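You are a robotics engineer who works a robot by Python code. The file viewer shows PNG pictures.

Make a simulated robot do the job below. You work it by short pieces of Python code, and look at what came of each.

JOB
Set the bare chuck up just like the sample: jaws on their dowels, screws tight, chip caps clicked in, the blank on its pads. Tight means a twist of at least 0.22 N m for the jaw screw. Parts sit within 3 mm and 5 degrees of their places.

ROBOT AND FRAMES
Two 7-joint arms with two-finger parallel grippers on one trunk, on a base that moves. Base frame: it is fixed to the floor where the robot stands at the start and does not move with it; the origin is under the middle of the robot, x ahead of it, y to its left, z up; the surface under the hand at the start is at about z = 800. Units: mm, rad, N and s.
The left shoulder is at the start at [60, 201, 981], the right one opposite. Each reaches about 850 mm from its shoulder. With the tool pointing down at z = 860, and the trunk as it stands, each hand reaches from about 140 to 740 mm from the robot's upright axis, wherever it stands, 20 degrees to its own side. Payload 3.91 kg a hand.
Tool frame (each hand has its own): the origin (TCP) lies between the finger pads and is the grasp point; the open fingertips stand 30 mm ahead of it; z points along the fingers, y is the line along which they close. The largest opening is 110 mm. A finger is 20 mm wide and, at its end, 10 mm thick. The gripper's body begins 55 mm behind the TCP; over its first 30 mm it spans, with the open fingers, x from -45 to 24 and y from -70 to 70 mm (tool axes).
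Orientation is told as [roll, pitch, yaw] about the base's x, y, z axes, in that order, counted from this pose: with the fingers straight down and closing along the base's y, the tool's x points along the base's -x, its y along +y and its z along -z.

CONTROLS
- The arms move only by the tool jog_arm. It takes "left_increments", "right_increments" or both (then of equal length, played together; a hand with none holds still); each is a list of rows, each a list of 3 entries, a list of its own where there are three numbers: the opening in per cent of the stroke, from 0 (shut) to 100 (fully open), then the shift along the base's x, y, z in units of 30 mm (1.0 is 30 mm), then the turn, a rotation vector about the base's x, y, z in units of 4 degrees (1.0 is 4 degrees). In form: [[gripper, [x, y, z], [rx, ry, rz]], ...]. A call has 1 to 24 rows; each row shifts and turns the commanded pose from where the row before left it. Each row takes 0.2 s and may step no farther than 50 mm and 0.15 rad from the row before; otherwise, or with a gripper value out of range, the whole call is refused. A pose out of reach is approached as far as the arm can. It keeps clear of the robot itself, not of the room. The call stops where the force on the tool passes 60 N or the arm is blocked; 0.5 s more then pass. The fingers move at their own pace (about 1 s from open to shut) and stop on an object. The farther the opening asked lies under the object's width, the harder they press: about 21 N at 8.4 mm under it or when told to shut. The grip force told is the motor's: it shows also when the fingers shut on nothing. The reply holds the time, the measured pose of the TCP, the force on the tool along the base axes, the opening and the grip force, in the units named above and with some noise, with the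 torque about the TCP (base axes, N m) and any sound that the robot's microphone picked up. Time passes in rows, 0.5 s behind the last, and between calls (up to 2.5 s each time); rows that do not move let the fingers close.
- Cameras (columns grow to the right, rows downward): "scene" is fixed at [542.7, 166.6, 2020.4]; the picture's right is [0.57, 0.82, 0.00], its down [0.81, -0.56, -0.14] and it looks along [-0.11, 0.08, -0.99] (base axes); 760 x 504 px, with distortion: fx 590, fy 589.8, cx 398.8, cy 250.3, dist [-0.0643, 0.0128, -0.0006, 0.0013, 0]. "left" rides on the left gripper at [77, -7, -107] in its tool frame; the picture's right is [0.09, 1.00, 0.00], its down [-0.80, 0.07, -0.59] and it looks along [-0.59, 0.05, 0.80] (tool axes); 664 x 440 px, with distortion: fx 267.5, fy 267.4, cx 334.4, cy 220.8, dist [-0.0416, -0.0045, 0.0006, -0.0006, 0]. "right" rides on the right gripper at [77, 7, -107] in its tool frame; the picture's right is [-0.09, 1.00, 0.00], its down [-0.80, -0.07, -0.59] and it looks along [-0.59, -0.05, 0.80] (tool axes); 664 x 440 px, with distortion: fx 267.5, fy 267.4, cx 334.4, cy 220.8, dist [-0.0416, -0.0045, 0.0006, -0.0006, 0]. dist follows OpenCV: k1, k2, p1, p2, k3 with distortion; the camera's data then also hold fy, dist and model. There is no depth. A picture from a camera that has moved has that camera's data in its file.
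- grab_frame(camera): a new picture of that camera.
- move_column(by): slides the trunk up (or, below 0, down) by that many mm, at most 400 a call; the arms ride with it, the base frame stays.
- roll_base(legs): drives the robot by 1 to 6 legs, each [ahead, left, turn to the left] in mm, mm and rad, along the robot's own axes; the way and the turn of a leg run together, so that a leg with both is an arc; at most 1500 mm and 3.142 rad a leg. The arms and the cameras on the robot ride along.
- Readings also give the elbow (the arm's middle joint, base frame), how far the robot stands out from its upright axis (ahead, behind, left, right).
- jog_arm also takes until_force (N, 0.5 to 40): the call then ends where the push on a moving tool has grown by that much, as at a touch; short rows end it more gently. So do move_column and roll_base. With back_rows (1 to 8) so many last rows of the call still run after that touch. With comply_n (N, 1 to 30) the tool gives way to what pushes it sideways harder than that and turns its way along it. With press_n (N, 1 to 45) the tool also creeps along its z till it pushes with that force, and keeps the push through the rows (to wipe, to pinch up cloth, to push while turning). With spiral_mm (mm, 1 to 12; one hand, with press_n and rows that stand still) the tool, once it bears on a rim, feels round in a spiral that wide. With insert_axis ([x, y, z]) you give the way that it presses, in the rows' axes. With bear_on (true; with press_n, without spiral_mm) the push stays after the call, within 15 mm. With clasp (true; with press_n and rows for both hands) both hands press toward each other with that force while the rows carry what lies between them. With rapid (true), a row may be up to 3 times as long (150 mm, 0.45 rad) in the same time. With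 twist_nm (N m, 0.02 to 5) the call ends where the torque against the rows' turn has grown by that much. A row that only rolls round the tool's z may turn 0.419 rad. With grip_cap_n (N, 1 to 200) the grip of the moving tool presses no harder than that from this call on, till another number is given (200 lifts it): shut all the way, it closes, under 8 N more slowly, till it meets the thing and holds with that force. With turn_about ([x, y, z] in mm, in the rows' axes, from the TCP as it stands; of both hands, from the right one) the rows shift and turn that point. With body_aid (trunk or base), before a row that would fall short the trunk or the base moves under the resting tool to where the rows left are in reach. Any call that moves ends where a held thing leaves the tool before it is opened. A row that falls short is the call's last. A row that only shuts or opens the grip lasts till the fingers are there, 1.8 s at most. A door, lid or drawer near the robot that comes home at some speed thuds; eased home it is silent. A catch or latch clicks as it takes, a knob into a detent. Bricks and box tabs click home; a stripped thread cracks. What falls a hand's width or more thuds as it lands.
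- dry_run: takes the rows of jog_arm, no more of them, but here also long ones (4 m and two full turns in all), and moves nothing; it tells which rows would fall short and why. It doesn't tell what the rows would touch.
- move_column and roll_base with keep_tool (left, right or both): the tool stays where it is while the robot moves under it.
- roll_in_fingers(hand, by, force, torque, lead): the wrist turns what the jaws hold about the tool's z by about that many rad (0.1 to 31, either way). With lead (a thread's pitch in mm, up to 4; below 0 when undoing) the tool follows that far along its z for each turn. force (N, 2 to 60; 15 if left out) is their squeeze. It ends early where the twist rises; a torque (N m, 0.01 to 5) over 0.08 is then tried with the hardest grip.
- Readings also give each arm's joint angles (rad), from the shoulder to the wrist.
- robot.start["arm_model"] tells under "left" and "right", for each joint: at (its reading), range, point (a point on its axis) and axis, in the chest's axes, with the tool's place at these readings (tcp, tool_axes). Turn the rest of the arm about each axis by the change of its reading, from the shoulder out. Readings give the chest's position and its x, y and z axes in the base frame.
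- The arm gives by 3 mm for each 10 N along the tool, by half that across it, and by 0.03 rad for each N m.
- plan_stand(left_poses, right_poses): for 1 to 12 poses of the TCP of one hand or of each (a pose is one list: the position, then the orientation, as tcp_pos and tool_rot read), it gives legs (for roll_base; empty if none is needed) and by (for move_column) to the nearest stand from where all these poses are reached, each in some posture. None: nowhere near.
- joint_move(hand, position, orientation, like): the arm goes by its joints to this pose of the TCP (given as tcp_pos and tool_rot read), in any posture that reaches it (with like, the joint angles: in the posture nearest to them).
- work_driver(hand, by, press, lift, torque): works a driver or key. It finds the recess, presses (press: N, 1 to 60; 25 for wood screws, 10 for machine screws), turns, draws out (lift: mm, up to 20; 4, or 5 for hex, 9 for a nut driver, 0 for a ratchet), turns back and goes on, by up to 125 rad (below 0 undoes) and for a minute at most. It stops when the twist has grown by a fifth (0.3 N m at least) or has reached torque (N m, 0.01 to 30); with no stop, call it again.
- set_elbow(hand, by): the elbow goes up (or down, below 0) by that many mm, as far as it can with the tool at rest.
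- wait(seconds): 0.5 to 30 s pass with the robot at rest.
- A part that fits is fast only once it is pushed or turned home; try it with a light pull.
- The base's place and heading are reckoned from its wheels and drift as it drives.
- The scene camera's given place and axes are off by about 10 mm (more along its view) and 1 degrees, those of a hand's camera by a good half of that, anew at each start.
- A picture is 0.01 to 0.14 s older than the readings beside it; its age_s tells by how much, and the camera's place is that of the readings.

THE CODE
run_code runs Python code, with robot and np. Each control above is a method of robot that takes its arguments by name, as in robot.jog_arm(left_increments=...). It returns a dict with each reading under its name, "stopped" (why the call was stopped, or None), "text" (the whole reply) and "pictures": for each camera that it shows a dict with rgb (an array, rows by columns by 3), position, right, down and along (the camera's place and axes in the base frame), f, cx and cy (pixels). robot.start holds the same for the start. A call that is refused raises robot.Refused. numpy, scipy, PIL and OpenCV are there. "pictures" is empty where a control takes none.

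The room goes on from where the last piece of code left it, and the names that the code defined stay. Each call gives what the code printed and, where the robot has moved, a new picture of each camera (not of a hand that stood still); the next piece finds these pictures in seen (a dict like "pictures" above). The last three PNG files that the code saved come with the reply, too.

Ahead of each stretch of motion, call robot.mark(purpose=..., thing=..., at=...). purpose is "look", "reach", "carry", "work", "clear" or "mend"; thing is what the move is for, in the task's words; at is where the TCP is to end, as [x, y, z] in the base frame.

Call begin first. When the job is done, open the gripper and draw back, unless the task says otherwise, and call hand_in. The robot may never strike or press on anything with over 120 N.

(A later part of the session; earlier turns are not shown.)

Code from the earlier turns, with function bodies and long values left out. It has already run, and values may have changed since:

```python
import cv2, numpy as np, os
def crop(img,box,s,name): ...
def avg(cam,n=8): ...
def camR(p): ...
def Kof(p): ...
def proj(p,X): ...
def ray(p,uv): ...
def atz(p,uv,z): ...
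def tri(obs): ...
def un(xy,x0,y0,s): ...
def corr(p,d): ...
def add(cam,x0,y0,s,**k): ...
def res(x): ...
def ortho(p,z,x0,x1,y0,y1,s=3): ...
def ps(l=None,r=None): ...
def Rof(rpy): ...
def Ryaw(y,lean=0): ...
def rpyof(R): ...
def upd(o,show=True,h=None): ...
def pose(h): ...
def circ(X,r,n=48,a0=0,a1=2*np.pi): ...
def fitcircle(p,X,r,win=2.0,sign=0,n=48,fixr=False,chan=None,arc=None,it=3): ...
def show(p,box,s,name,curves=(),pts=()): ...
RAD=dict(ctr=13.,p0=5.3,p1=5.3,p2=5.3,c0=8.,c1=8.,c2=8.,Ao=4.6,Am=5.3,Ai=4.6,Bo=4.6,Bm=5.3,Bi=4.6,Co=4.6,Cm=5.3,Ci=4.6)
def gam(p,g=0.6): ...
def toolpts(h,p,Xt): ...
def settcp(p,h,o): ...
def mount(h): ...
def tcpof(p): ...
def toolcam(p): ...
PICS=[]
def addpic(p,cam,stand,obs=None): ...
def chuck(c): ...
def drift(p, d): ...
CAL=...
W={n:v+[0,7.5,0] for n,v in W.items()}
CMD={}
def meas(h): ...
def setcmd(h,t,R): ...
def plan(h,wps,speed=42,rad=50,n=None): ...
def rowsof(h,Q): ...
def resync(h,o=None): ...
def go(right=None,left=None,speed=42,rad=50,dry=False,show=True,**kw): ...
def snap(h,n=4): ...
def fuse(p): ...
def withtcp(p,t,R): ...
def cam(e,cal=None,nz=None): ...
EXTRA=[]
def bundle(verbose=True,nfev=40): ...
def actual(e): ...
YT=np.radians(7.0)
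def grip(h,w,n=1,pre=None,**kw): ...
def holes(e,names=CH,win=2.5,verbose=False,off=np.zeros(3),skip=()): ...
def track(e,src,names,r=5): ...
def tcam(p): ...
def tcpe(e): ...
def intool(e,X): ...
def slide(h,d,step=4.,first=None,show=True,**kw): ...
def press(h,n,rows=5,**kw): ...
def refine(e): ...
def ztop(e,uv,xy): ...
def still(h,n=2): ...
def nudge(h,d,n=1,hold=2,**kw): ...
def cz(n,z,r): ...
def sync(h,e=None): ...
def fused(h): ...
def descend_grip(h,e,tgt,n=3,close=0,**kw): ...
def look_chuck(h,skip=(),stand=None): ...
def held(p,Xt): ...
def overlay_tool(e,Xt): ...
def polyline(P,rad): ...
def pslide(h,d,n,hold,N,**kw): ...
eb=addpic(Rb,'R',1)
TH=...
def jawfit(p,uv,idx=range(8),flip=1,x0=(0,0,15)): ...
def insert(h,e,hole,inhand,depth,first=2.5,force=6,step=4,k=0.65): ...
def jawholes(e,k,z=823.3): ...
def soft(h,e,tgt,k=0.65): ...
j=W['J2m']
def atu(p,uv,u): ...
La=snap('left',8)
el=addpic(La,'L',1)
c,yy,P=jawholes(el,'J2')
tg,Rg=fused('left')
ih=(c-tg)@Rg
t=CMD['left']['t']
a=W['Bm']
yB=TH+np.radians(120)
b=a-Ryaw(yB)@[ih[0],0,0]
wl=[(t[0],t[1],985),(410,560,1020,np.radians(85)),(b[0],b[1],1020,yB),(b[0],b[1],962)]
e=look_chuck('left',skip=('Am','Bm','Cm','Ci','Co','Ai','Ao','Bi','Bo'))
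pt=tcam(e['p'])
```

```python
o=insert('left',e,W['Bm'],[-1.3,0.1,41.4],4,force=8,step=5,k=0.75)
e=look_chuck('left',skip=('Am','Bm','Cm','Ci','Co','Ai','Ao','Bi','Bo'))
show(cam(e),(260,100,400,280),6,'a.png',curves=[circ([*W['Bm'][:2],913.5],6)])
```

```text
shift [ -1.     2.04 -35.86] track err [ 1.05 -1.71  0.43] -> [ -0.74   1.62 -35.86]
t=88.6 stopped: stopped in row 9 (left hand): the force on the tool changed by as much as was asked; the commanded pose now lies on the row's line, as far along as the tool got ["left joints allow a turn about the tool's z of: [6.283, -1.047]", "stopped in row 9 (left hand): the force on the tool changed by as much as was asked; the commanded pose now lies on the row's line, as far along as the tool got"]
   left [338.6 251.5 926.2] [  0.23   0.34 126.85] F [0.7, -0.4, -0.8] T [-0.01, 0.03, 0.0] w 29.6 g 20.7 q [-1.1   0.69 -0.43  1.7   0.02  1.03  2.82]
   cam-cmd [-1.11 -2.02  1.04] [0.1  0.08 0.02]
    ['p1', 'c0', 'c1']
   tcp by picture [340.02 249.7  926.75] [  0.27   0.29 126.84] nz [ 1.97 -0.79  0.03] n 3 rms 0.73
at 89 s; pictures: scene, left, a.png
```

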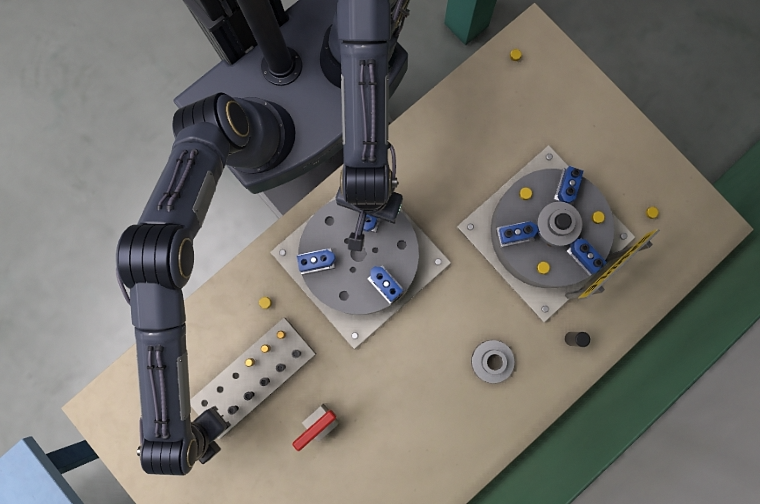

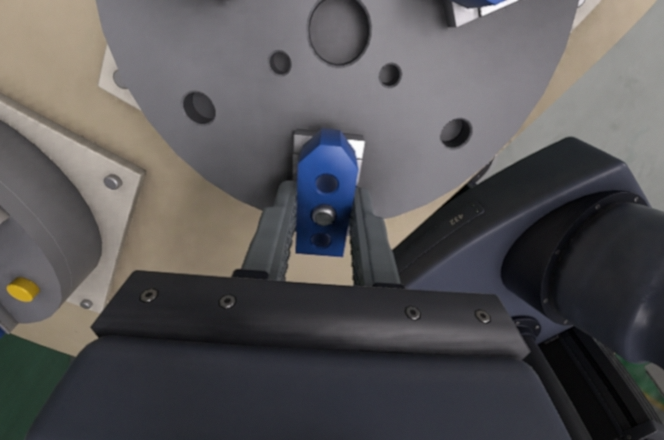

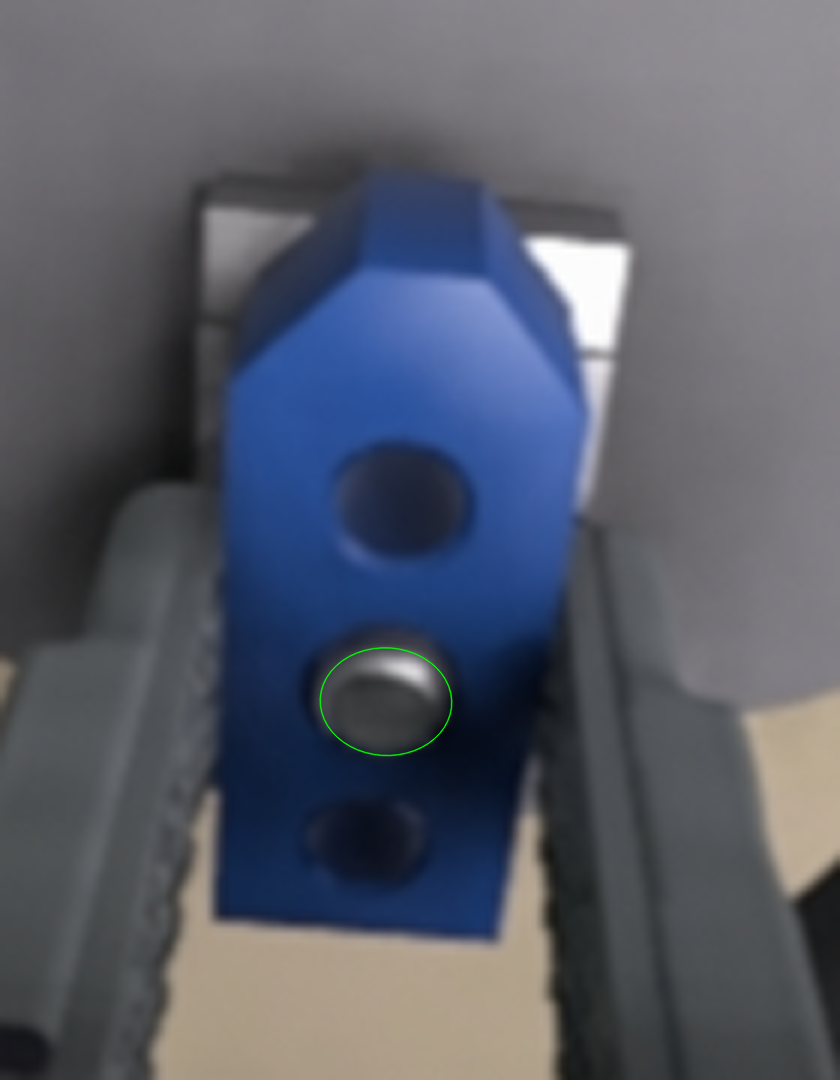

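```python
robot.mark(purpose='clear',thing='third jaw',at=[*W['Bm'][:2],985.])
o=grip('left',44)
sync('left'); t=CMD['left']['t']; c1=W['cap1']
wl=[(t[0],t[1],1000),(270,500,985,np.radians(80)),(c1[0],c1[1],940,np.radians(40),0,40),(c1[0],c1[1],872)]
robot.mark(purpose='reach',thing='chip cap (wait above it)',at=[c1[0],c1[1],872.])
go(left=wl,rad=70)
Ra=snap('right'); ea=addpic(Ra,'R',1); print(holes(ea,['hd0','hd1','hd2'])); refine(ea); print(intool(ea,W['s0']))
S2=avg('scene',8); Sx2=drift(corr(S2,CAL['S']),CAL['drift'][0])
show(Sx2,(285,185,430,325),7,'a.png',curves=[circ([*W[k+j][:2],911.2],5.5) for k in 'ABC' for j in 'io'])
show(cam(ea),(280,120,520,210),6,'b.png',curves=[circ(W[n],8) for n in ('s0','s1','s2')])
```

```text
t=90.2 stopped: None ["left joints allow a turn about the tool's z of: [6.283, -1.047]"]
   left [336.8 252.2 927.4] [  0.23   0.29 126.85] F [0.3, -0.1, -0.7] T [0.01, -0.05, 0.01] w 43.8 g 0.1 q [-1.1   0.69 -0.43  1.7   0.02  1.03  2.82]
t=94.4 stopped: None ["left joints allow a turn about the tool's z of: [3.142, -4.189]"]
   left [209.9 716.3 868.3] [-0.34  0.06 40.05] F [-0.2, -0.7, 0.1] T [0.0, 0.01, -0.03] w 40.6 g 0.0 q [-0.5   0.18 -1.23  2.12 -0.13  0.74 -0.04]
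   meas-cmd [-0.3   0.39 -3.7 ] [-0.3  -0.18  0.05]
   cam-cmd [ 2.07 -0.5  -0.34] [-0.12 -0.27  0.13]
['hd0', 'hd1', 'hd2']
   tcp by picture [ 511.15 -242.48  886.73] [-0.17 -0.18  7.21] nz [-0.28 -0.26  0.6 ] n 3 rms 1.93
[ 2.33  2.4  41.61]
at 94 s; pictures: scene, left, a.png, b.png
```

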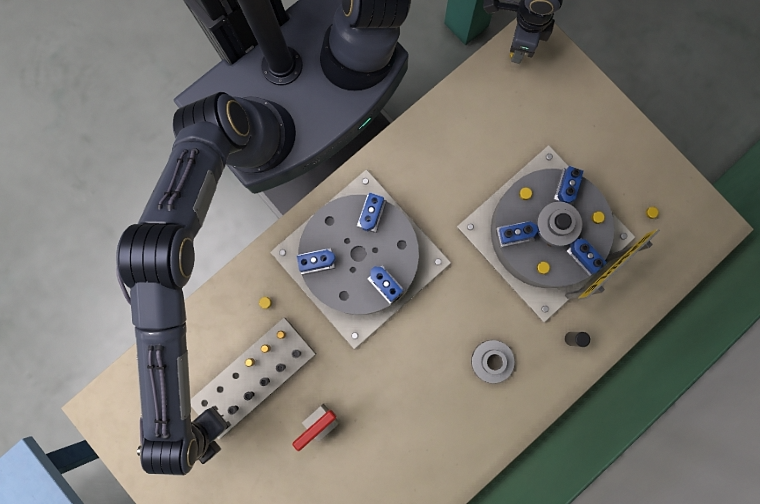

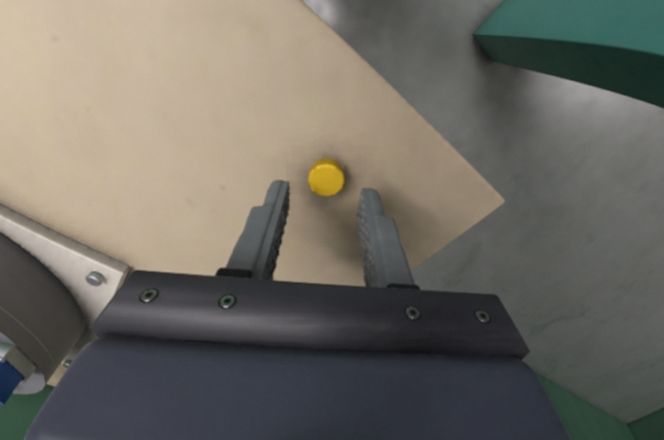

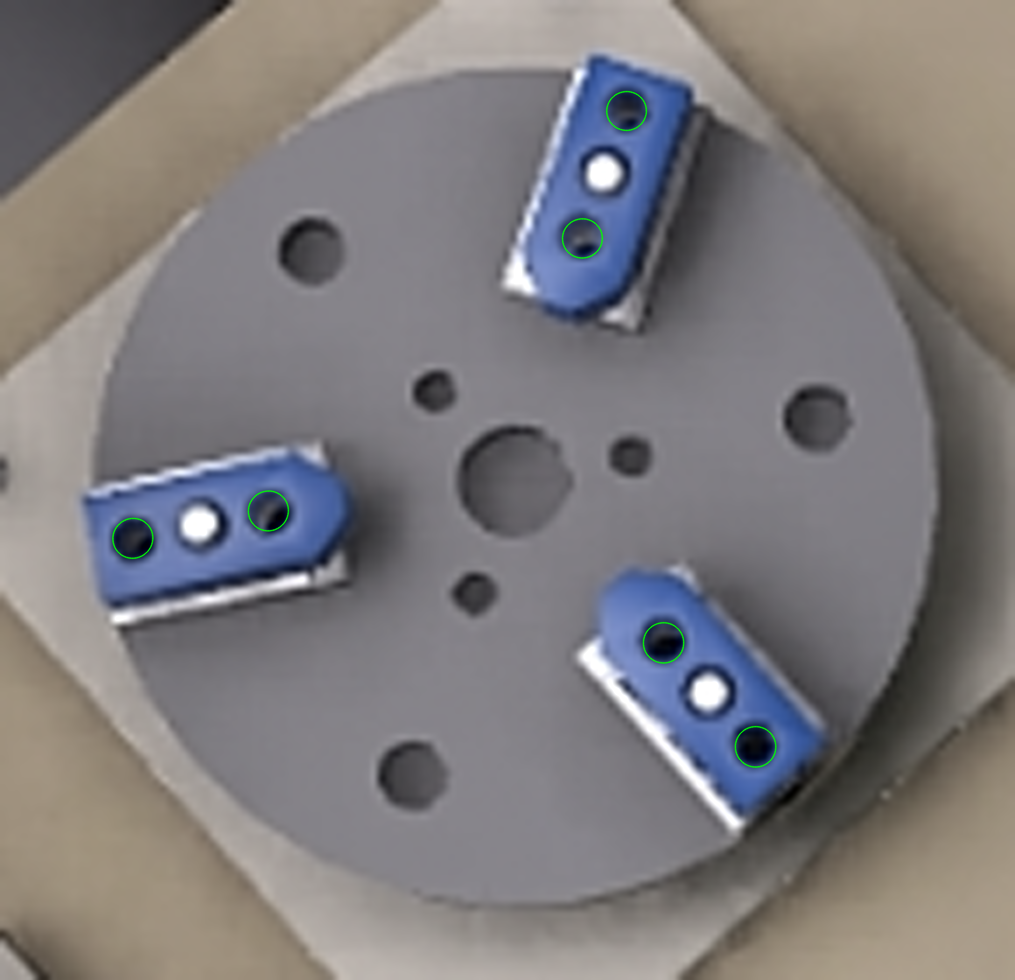

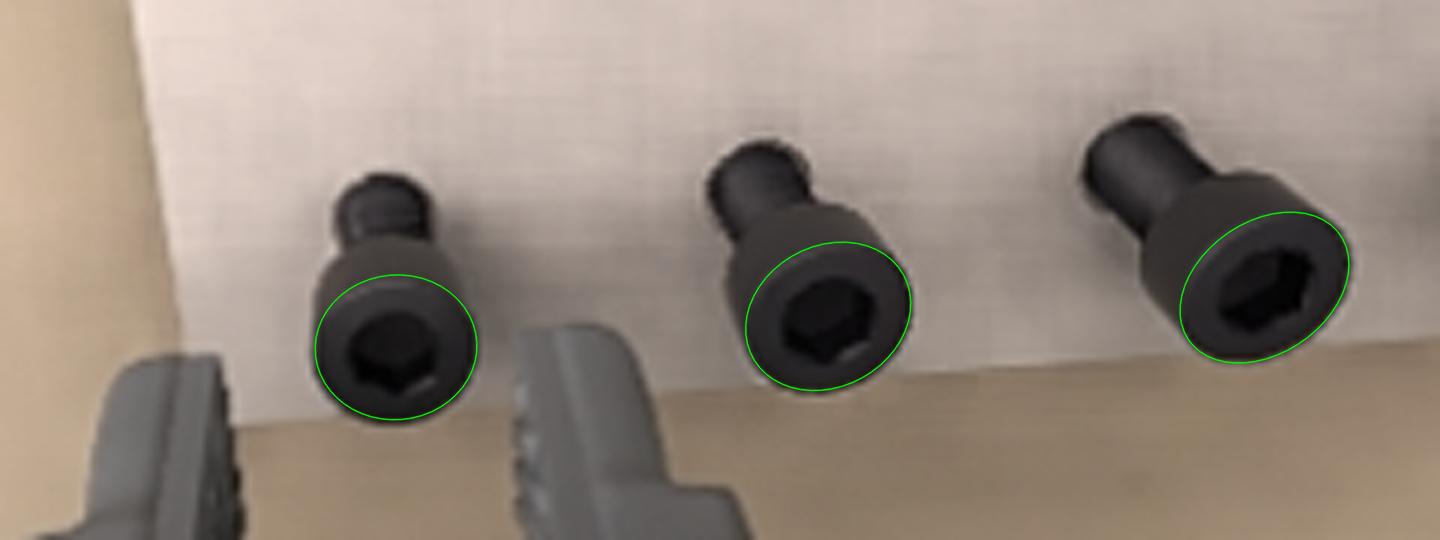

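```python
EXTRA.append(lambda c,D:np.array([(D[n][2]-813.5)/.3 if n in D else 0. for n in ('hd0','hd1','hd2')]))
ZJ=911.2
for k in 'ABC':
    for j in 'io': W['j'+k+j]=np.array([*W[k+j][:2],ZJ]); RAD['j'+k+j]=5.55
SKIP=('Am','Bm','Cm','Ci','Co','Ai','Ao','Bi','Bo')
sync('right',ea); CMD['right']['t']=CMD['right']['t']-[1.0,-0.5,0]
o=descend_grip('right',ea,soft('right',ea,W['s0']+[0,0,21]))
tg,Rg=fused('right'); ih=(W['s0']-tg)@Rg; print('in hand',ih)
if 13<o['right_gripper_width']<17:
    t=CMD['right']['t']; a=W['jAo']; b=a-Ryaw(YT)@[ih[0],0,0]
    robot.mark(purpose='carry',thing='first jaw screw',at=[*a[:2],950.])
    go(right=[(t[0],t[1],935),(420,-60,1025),(b[0],b[1],1035),(b[0],b[1],985)],rad=45)
    e=look_chuck('right',skip=SKIP)
    print('hole in tool',intool(e,a))
    show(gam(cam(e),.7),(270,110,420,240),8,'a.png',curves=[circ(a,5.5),overlay_tool(e,circ([ih[0],0,ih[2]],8)),overlay_tool(e,circ([ih[0],0,ih[2]+44],4.5))])
```

```text
t=96.0 stopped: None ["right joints allow a turn about the tool's z of: [4.189, -2.443]"]
   right [ 507.8 -242.   865.6] [-0.06 -0.06  7.16] F [-0.1, 0.4, -0.9] T [-0.01, 0.0, 0.06] w 15.1 g 21.2 q [ 0.46  0.72 -0.4   1.02  0.01  1.19 -0.75]
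in hand [-0.52  0.1  20.92]
t=99.8 stopped: None ["right joints allow a turn about the tool's z of: [2.618, -3.142]"]
   right [350.4  85.6 985.8] [-0.06 -0.06  7.16] F [-0.9, 0.7, -0.1] T [-0.02, 0.0, 0.0] w 15.1 g 21.0 q [-0.32  0.04 -0.19  1.96 -0.36  1.2   0.26]
   meas-cmd [ 1.47 -1.62  0.8 ] [-0.05 -0.06  0.16]
   cam-cmd [-0.11 -0.89  0.3 ] [-0.04 -0.15  0.23]
    ['ctr', 'p0', 'p1', 'p2', 'c0', 'c1']
   tcp by picture [350.29  86.99 984.93] [-0.07 -0.08  7.1 ] nz [ 0.68  1.02 -0.62] n 6 rms 0.33
hole in tool [ 0.9   0.5  73.73]
at 100 s; pictures: scene, right, a.png
```

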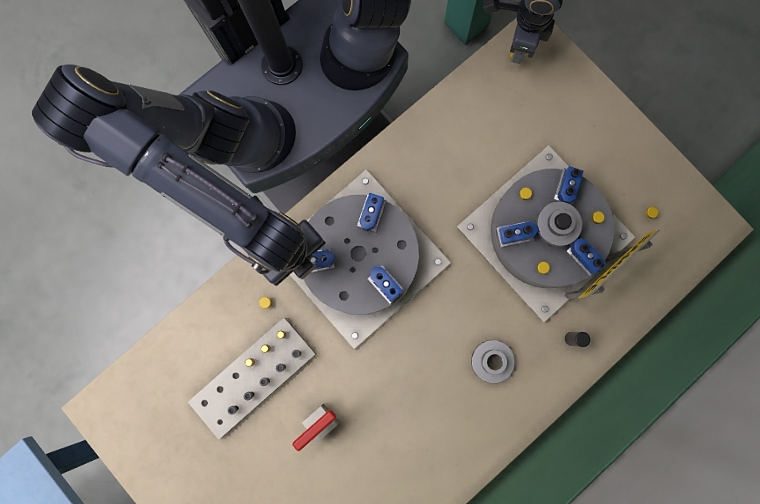

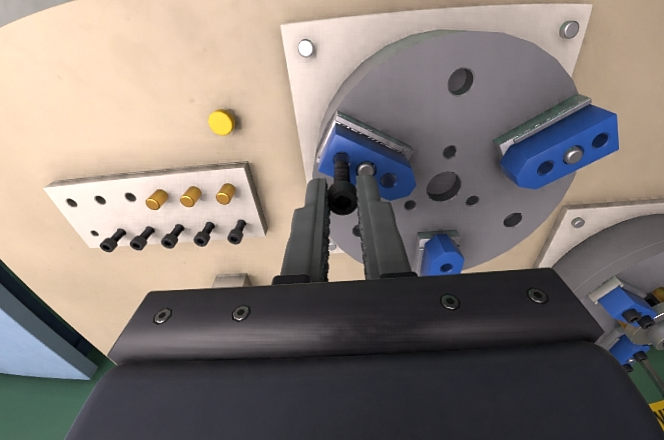

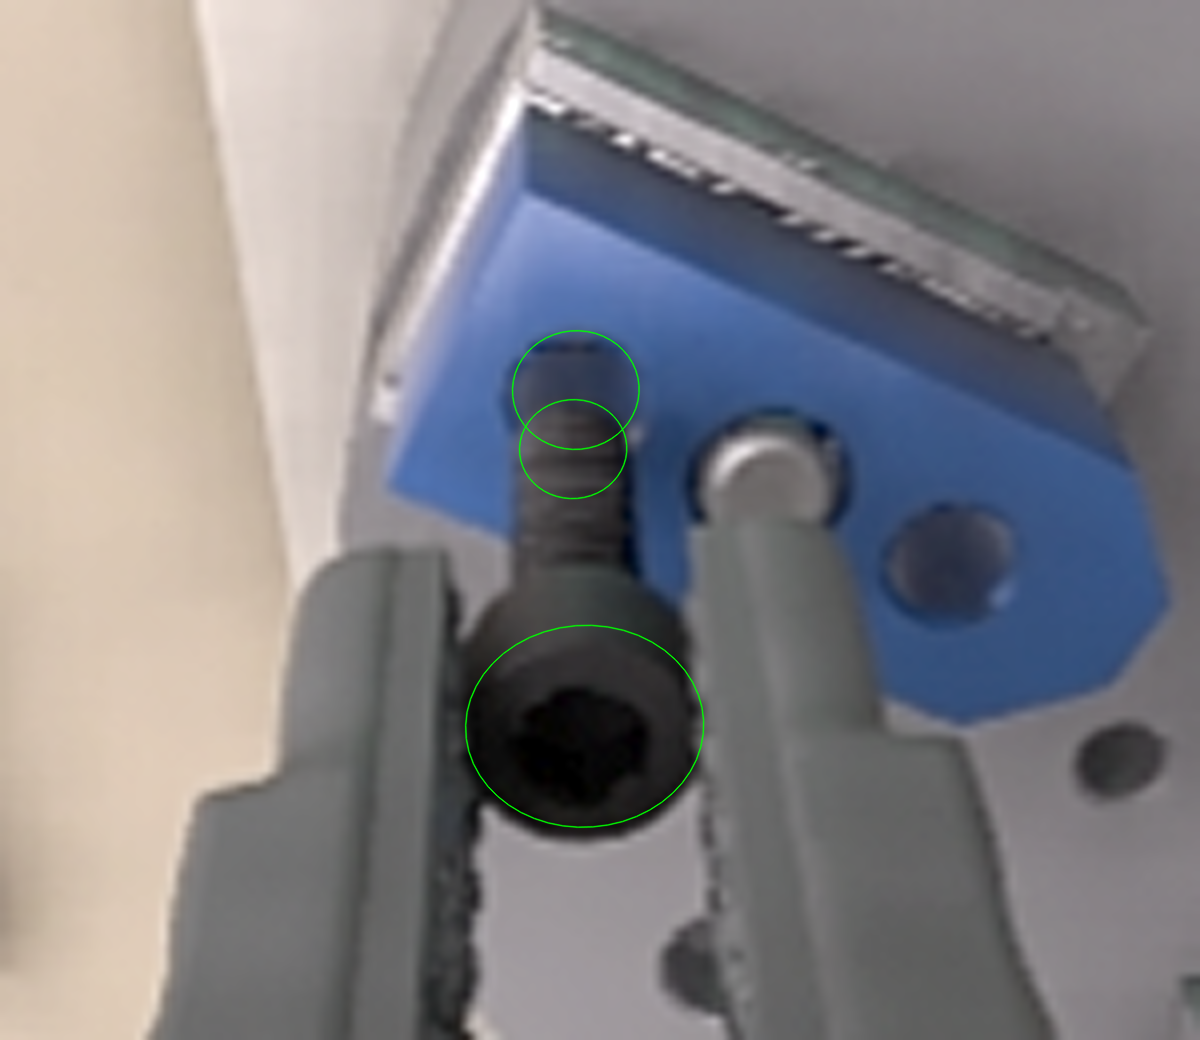

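```python
def avgf(camn,n=16):
    return np.mean([robot.grab_frame(camera=camn)['pictures'][camn]['rgb'].astype(float) for i in range(n)],0)
def bright(p,img=None,hi=110,g=0.8):
    q=dict(p); a=p['rgb'].astype(float) if img is None else img; q['rgb']=(255*np.clip(a/hi,0,1)**g).astype(np.uint8); return q
im=avgf('right',16)
show(bright(cam(e),im),(315,140,375,220),14,'a.png')
show(bright(cam(e),im),(315,140,375,220),14,'b.png',curves=[circ(a,5.5),overlay_tool(e,circ([-1.4,0,20.9],8)),overlay_tool(e,circ([-1.4,0,30.9],8)),overlay_tool(e,circ([-1.4,0,64.9],4.5))])
show(bright(cam(e),im,200),(60,215,130,260),14,'c.png')
```

```text
at 100 s; pictures: a.png, b.png, c.png
```

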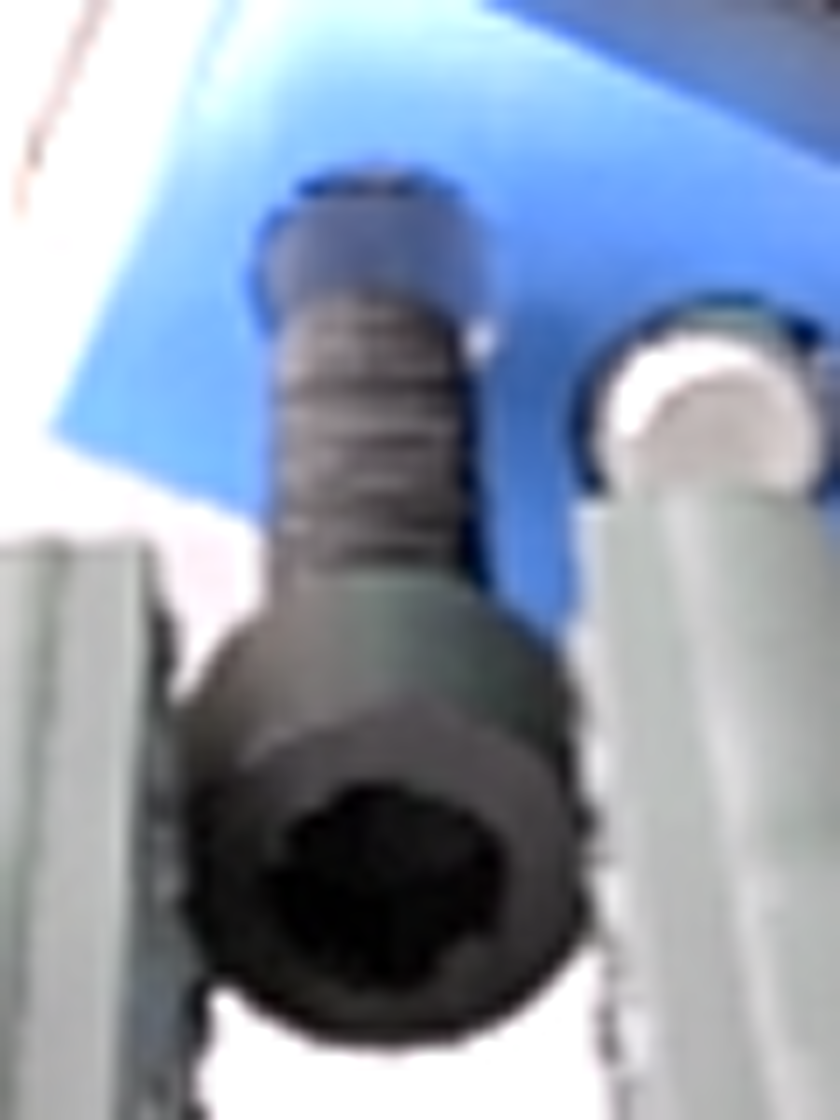

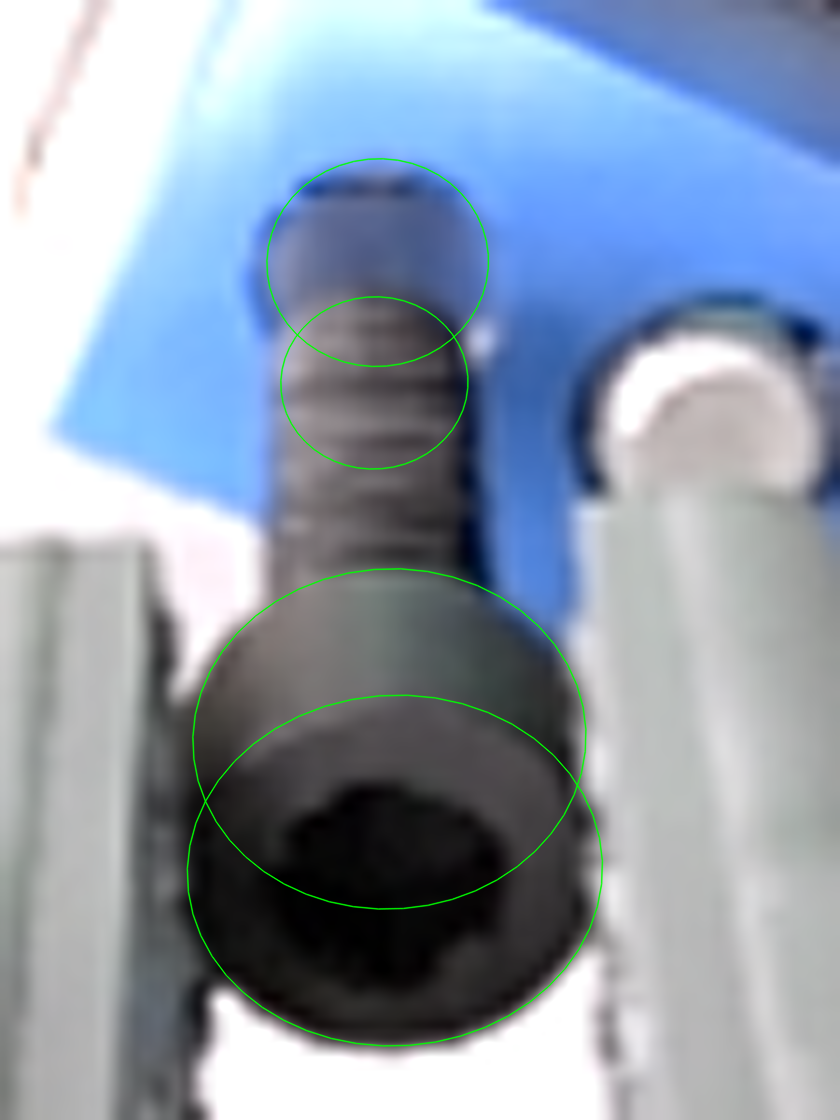

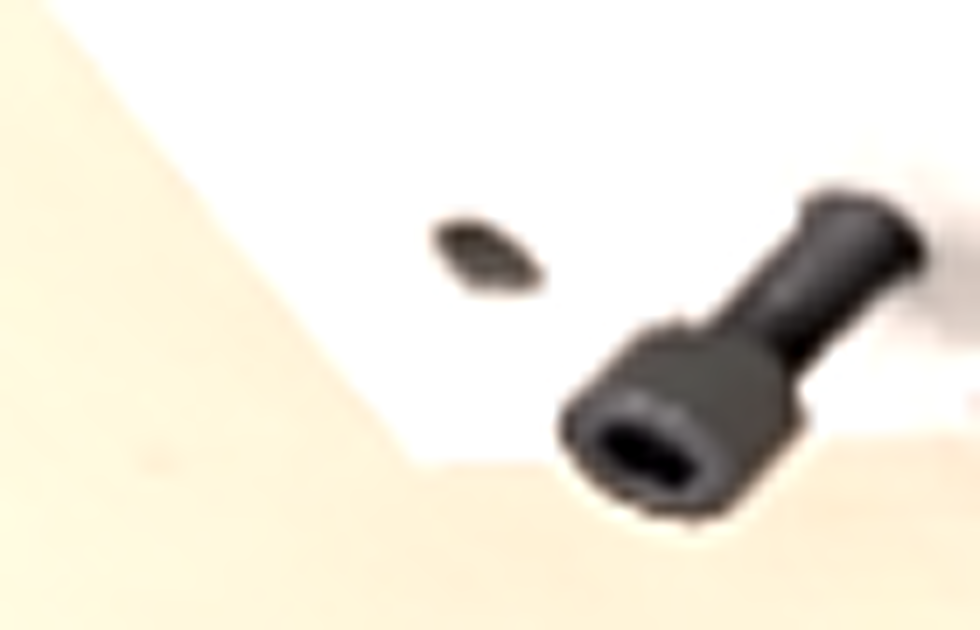

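```python
t,R=tcpe(e); hole=a+R@[-0.4,-0.4,0]
o=insert('right',e,hole,[-1.4,-0.3,64.9],33,force=6,step=5,k=0.75)
e=look_chuck('right',skip=SKIP)
print('tip z',tcpe(e)[0][2]-64.9,'hole in tool',intool(e,a))
show(gam(cam(e),.7),(270,110,420,240),8,'a.png',curves=[circ(a,5.5)])
```

```text
shift [-1.92  0.15 -8.83] track err [ 1.36 -0.24 -0.07] -> [-1.58  0.09 -8.83]
t=102.4 stopped: stopped in row 9 (right hand): the force on the tool changed by as much as was asked; the commanded pose now lies on the row's line, as far along as the tool got ["right joints allow a turn about the tool's z of: [2.793, -3.316]", "stopped in row 9 (right hand): the force on the tool changed by as much as was asked; the commanded pose now lies on the row's line, as far along as the tool got"]
   right [350.9  87.5 946.9] [-0.17 -0.06  7.16] F [0.8, -0.2, -0.9] T [0.0, -0.03, 0.02] w 15.1 g 21.0 q [-0.29  0.09 -0.21  2.04 -0.38  1.07  0.26]
   cam-cmd [-3.    0.   -0.32] [ 0.19 -0.06  0.03]
    ['ctr', 'p0', 'p1', 'c0', 'c1']
   tcp by picture [349.39  87.09 946.94] [-0.08 -0.09  7.13] nz [-0.01 -0.41  0.2 ] n 5 rms 0.36
tip z 882.038114974176 hole in tool [-0.02  0.24 35.74]
at 102 s; pictures: scene, right, a.png
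```

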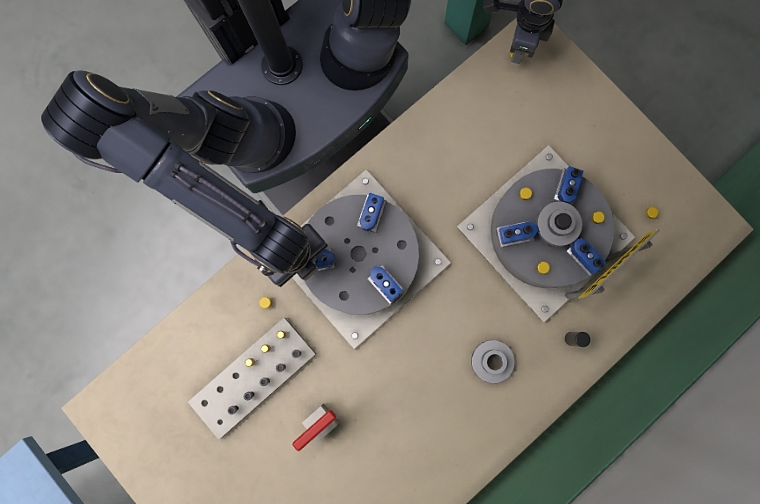

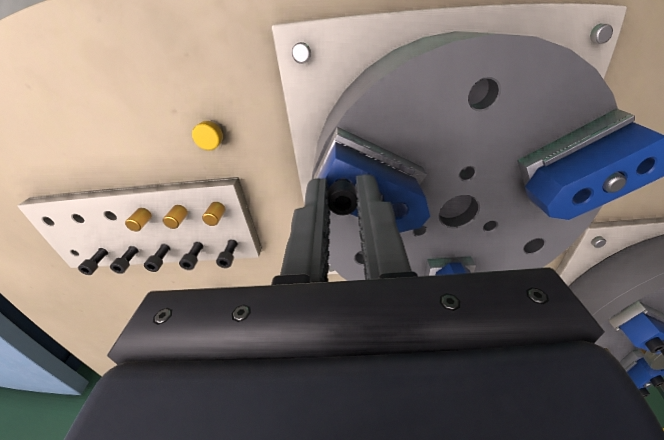

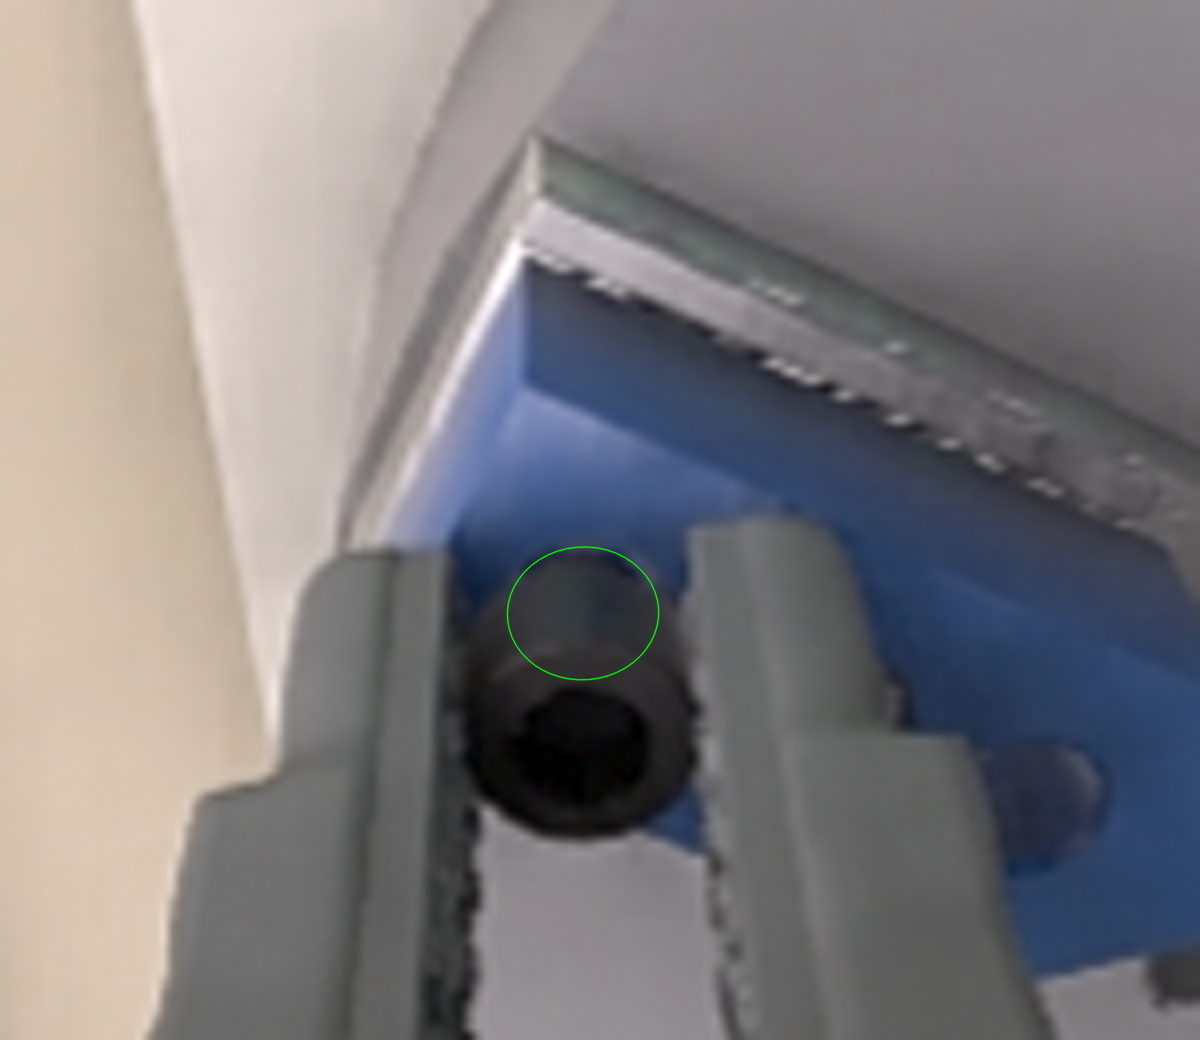

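```python
robot.mark(purpose='work',thing='first jaw screw: start by fingers',at=[*a[:2],945.])
o=upd(robot.roll_in_fingers(hand='right',by=6.3,force=15,lead=1.5),True,'right'); print(o['text'][-500:])
CMD['right']['g']=o['right_gripper_width']/1.1; resync('right')
e=look_chuck('right',skip=SKIP)
print('hole in tool',intool(e,a))
show(bright(cam(e),None,170),(270,110,420,240),8,'a.png',curves=[circ([*a[:2],z],8) for z in (926,)])
```

```text
t=128.1 stopped: None ['fingers rolled: 6.301', 'strokes: 4']
   right [348.2  87.3 947.5] [0.29 0.4  6.07] F [0.2, 0.0, 2.1] T [-0.01, -0.04, 0.02] w 25.8 g 0.5 q [-0.2   0.09 -0.12  2.03 -0.38  1.08  0.28]
.2, 0.76, 1.42]
right_ft_torque: [-0.01, -0.04, 0.02]
right_gripper_width: 25.8
right_finger_force: 0.5
right_joint angles: [-0.202, 0.094, -0.119, 2.033, -0.377, 1.082, 0.281]
right_elbow: [92.5, -19.0, 1303.4]
trunk travel left (down, up): [-426.0, 164.0]
robot x, y, heading: [-32.7, 279.9, 0.107]
stands out: [405.0, 287.0, 468.0, 376.0]
chest position: [-28.8, 280.8, 982.3]
chest axes: [[0.994, 0.1095, -0.001], [-0.1095, 0.994, -0.0003], [0.0009, 0.0005, 1.0]]
fingers rolled: 6.301
strokes: 4
   cam-cmd [-0.98 -0.29  0.38] [-0.01  0.04 -0.28]
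    ['ctr', 'p0', 'p1', 'c0', 'c1', 'c2']
   tcp by picture [348.29  87.74 946.93] [0.26 0.42 5.9 ] nz [ 0.58  0.58 -0.76] n 6 rms 0.48
hole in tool [-1.37 -0.74 35.72]
at 128 s; pictures: scene, right, a.png
```

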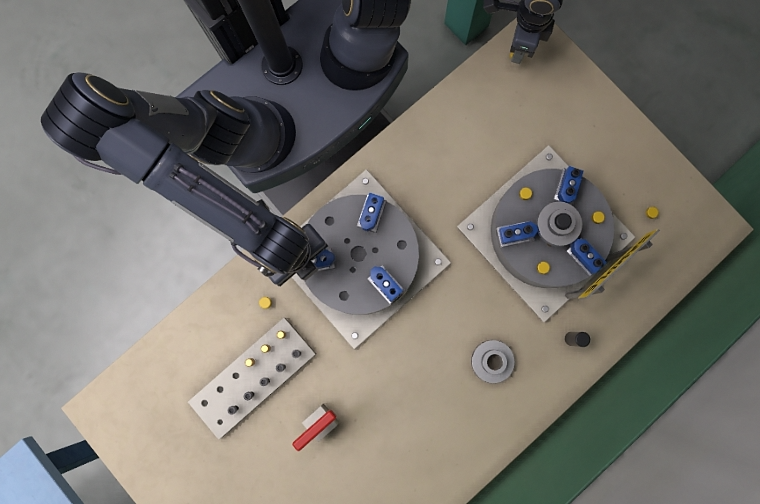

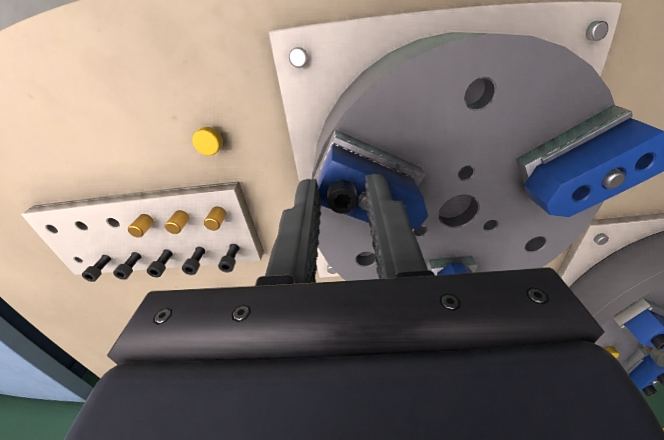

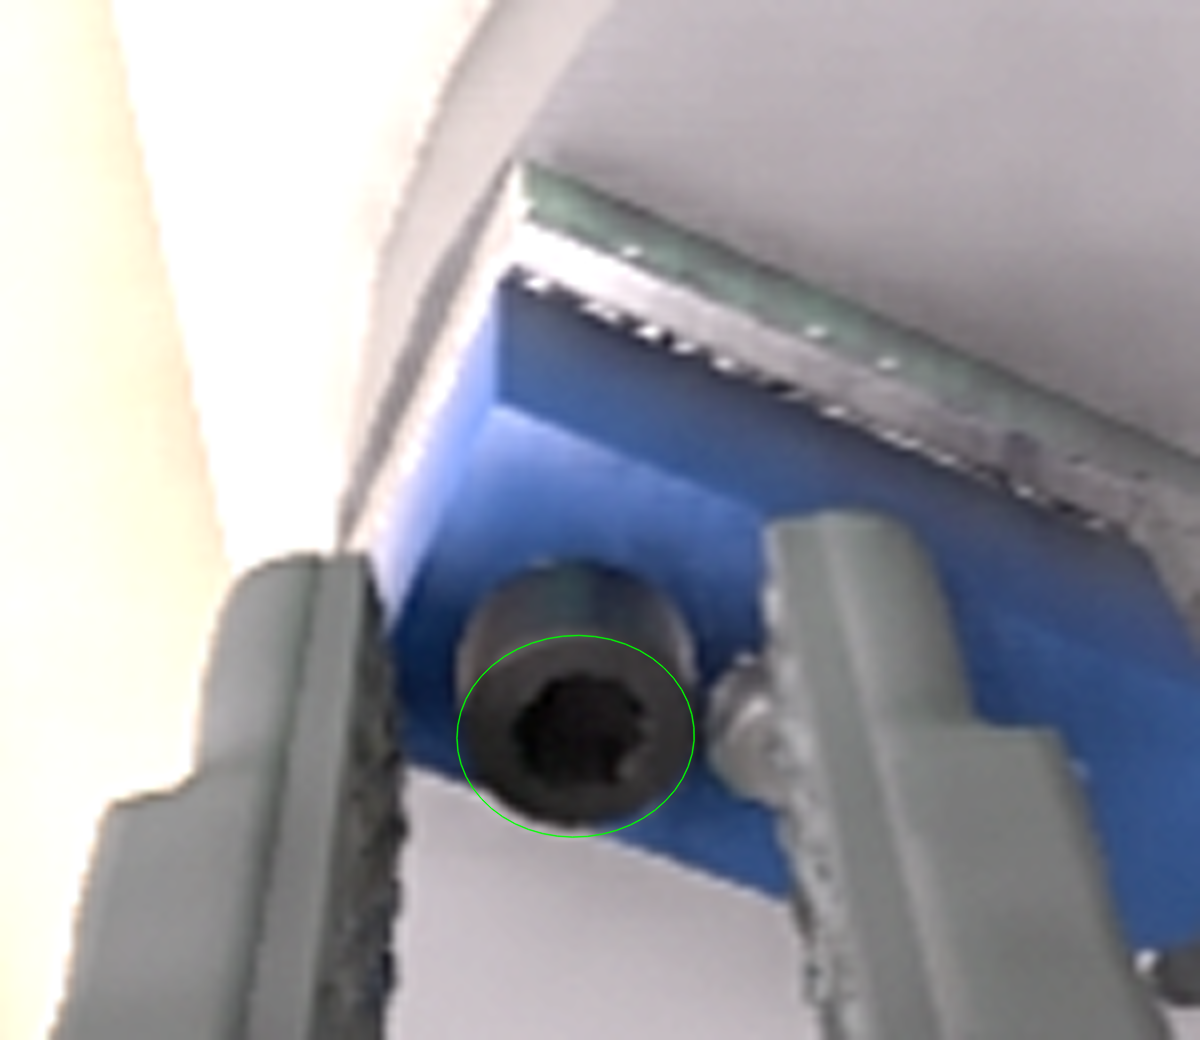

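```python
o=upd(robot.wait(seconds=1.0),True,'right')
def headz(e,xy,z0=924,r=8.0):
    p=bright(cam(e),None,170)
    # far rim of the head's top against the background, and the socket
    f=fitcircle(p,[xy[0],xy[1],z0],r,win=3,sign=1,fixr=True,arc=(np.radians(-75)+rpyof(tcpe(e)[1])[2],np.radians(75)+rpyof(tcpe(e)[1])[2]))
    return ztop(e,f['uv'],xy),f['rms']
print(headz(e,a,925),headz(PICS[-2],a,926))
print(ztop(e,un((577,728),270,110,8),a),ztop(PICS[-2],un((580,743),270,110,8),a))
```

```text
t=129.1 stopped: None []
   right [348.2  87.2 947.5] [0.29 0.4  6.07] F [-0.4, 0.7, 1.6] T [0.07, 0.0, -0.01] w 25.8 g 0.1 q [-0.2   0.09 -0.12  2.03 -0.38  1.08  0.28]
((np.float64(924.9719576465435), array([-0.4 ,  0.02])), np.float64(0.33984349417299925)) ((np.float64(928.6981192756251), array([ 0.66, -0.03])), np.float64(0.13469386794888208))
(np.float64(924.6001788569567), array([-0.3 ,  0.01])) (np.float64(928.4759720340613), array([ 0.97, -0.04]))
at 129 s; pictures: scene
```

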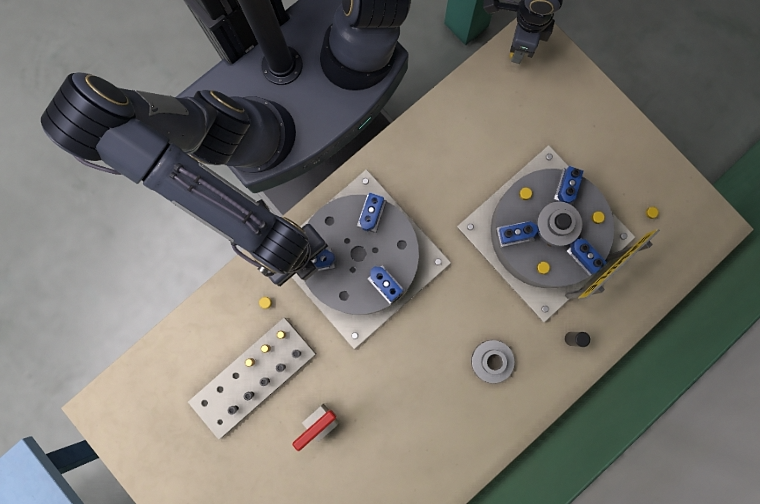

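```python
TIP=33.4
sync('right',e); CMD['right']['t']=CMD['right']['t']-[0,0,0.7]; CMD['right']['yl']=(np.radians(5.9),0.)
def to_rack(name,z,open_=26,zup=1010):
    t=CMD['right']['t']; s=W[name]; y_=CMD['right']['yl'][0]
    go(right=[(t[0],t[1],zup,None,None,open_),((t[0]+s[0])/2,min(0,s[1]+120),995,y_+0.7*(YT-y_)),(s[0],s[1],z+62,YT),(s[0],s[1],z)],rad=45)
    p=snap('right'); ea=addpic(p,'R',1); holes(ea,['hd0','hd1','hd2']); refine(ea); print('   part in tool',intool(ea,s)); return ea
robot.mark(purpose='reach',thing='second jaw screw',at=[*W['s1'][:2],869.])
for n in ('d0','d1','d2'): W['h'+n]=np.array([*atz(cam(eb),[eb['obs']['h'+n][0]],813.5)[0]])
ea=to_rack('s1',888)
def screwtop(e,name):
    f=fitcircle(cam(e),W[name],8.0,win=3,sign=1,fixr=True,arc=(np.radians(-80)+YT,np.radians(80)+YT)); print('   head by picture',f['X']-W[name],f['rms']); return f['X']
X=screwtop(ea,'s1')
show(cam(ea),(280,120,460,210),6,'b.png',curves=[circ(X,8)])
```

```text
t=132.3 stopped: None ["right joints allow a turn about the tool's z of: [4.189, -2.618]"]
   right [ 504.7 -200.5  887.7] [ 0.06 -0.17  6.99] F [0.6, -0.7, 0.9] T [-0.01, 0.04, 0.02] w 25.3 g 0.0 q [ 0.41  0.62 -0.32  1.15 -0.1   1.18 -0.63]
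   meas-cmd [ 1.3  -1.99 -0.3 ] [ 0.08 -0.16 -0.01]
   cam-cmd [-0.1  -1.53 -0.2 ] [ 0.08 -0.29 -0.15]
   tcp by picture [ 502.92 -200.18  888.39] [ 0.06 -0.22  6.88] nz [-1.08  0.09  0.65] n 3 rms 0.38
   part in tool [-0.51  1.55 43.  ]
   head by picture [ 0.56 -0.35  0.  ] 0.1619317918322746
at 132 s; pictures: scene, right, b.png
```

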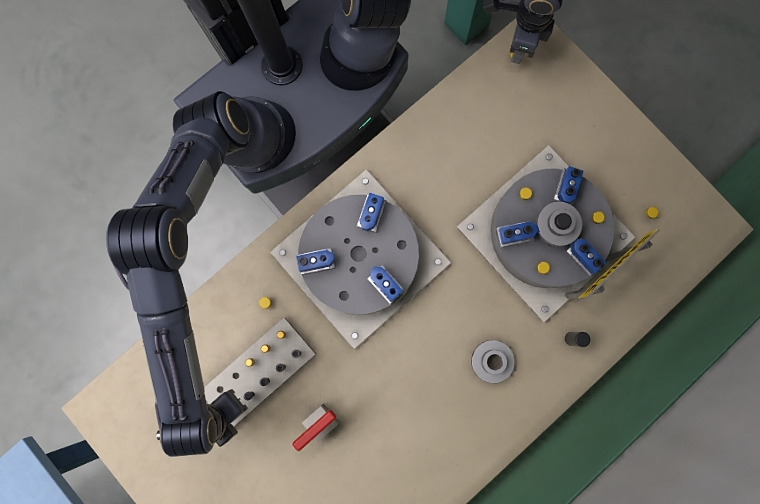

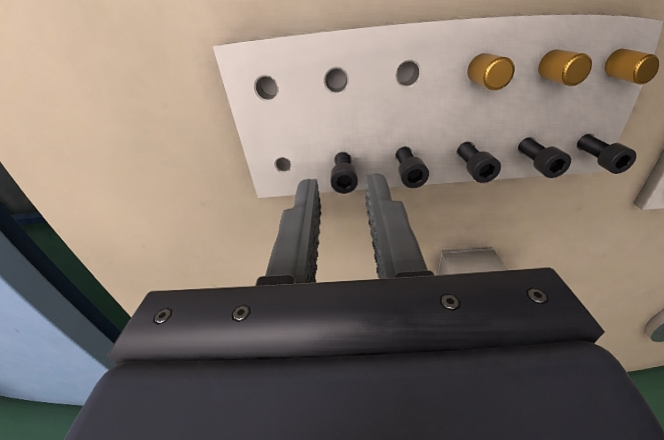

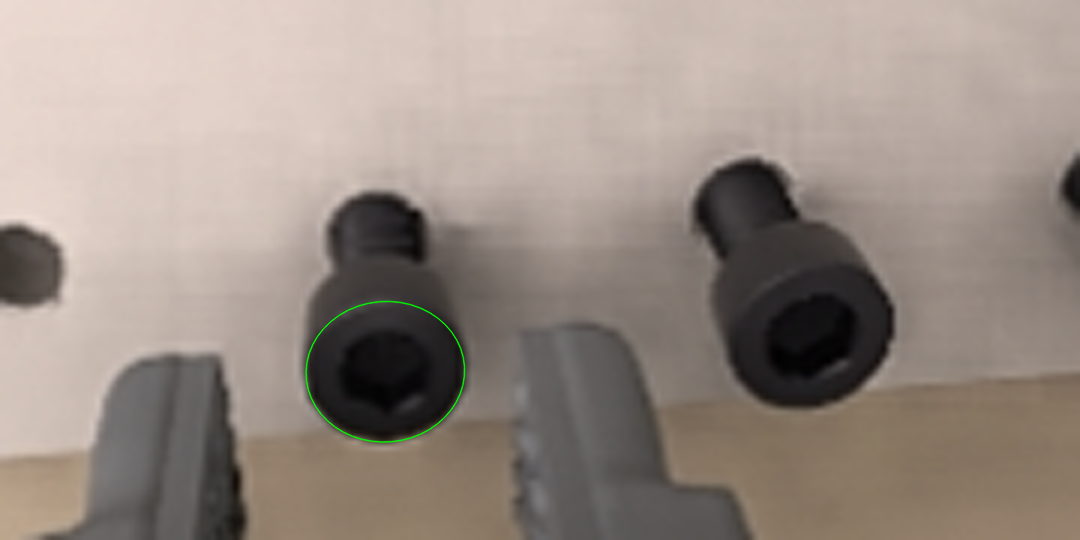

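```python
def head_inhand(p,ih):
    pt=bright(tcam(p),None,170); f=fitcircle(pt,[ih[0],0,ih[2]],8.0,win=3.5,sign=0,fixr=True,arc=(np.radians(115),np.radians(245)))
    print('   head in hand',f['X'],'rms %.2f n %.2f'%(f['rms'],f['n'])); return f['X']
def take_screw(ea,X,hole,label,yaw):
    o=descend_grip('right',ea,soft('right',ea,X+[0,0,24]))
    tg,Rg=fused('right'); ih=(X-tg)@Rg; print('   in hand',ih)
    assert 13<o['right_gripper_width']<17
    t=CMD['right']['t']; a=W[hole]; b=a-Ryaw(yaw)@[ih[0],0,0]
    robot.mark(purpose='carry',thing=label,at=[*a[:2],950.])
    go(right=[(t[0],t[1],935),((t[0]+b[0])/2,min(-10,t[1]+130),1030,(YT+yaw)/2),(b[0],b[1],1040,yaw),(b[0],b[1],988)],rad=45)
    e=look_chuck('right',skip=SKIP); hh=head_inhand(e['p'],ih)
    print('   hole in tool',intool(e,a))
    show(bright(cam(e),None,130),(300,120,390,220),10,'a.png',curves=[circ(a,5.5),overlay_tool(e,circ(hh,8)),overlay_tool(e,circ(hh+[0,0,44],4.5))])
    return e,hh,a
YS=np.radians(82)
e,hh,a=take_screw(ea,X,'jAi','second jaw screw',YS)
```

```text
t=133.7 stopped: None ["right joints allow a turn about the tool's z of: [4.189, -2.618]"]
   right [ 504.5 -199.7  869. ] [ 0.06 -0.17  6.99] F [0.1, -0.5, -0.6] T [0.02, 0.02, 0.02] w 15.1 g 21.2 q [ 0.41  0.65 -0.31  1.17 -0.1   1.13 -0.63]
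   in hand [ 0.14 -0.05 23.83]
t=137.0 stopped: None ["right joints allow a turn about the tool's z of: [4.014, -2.094]"]
   right [363.3 118.5 989.3] [ 0.23  0.06 82.1 ] F [-0.3, -0.8, 0.1] T [-0.03, 0.0, 0.01] w 15.1 g 21.0 q [-0.15  0.12  0.08  1.9  -0.37  1.23 -0.95]
   meas-cmd [-0.9  -3.81  1.3 ] [-0.03  0.23  0.1 ]
   cam-cmd [-0.73 -1.78  2.45] [ 0.08  0.18 -0.09]
    ['p2', 'c0', 'c2']
   tcp by picture [364.55 119.24 989.55] [ 0.18  0.02 82.02] nz [ 1.17 -0.27 -0.32] n 3 rms 0.67
   head in hand [-0.23 -0.35 23.83] rms 0.10 n 1.00
   hole in tool [-2.87  0.52 78.35]
at 137 s; pictures: scene, right, a.png
```

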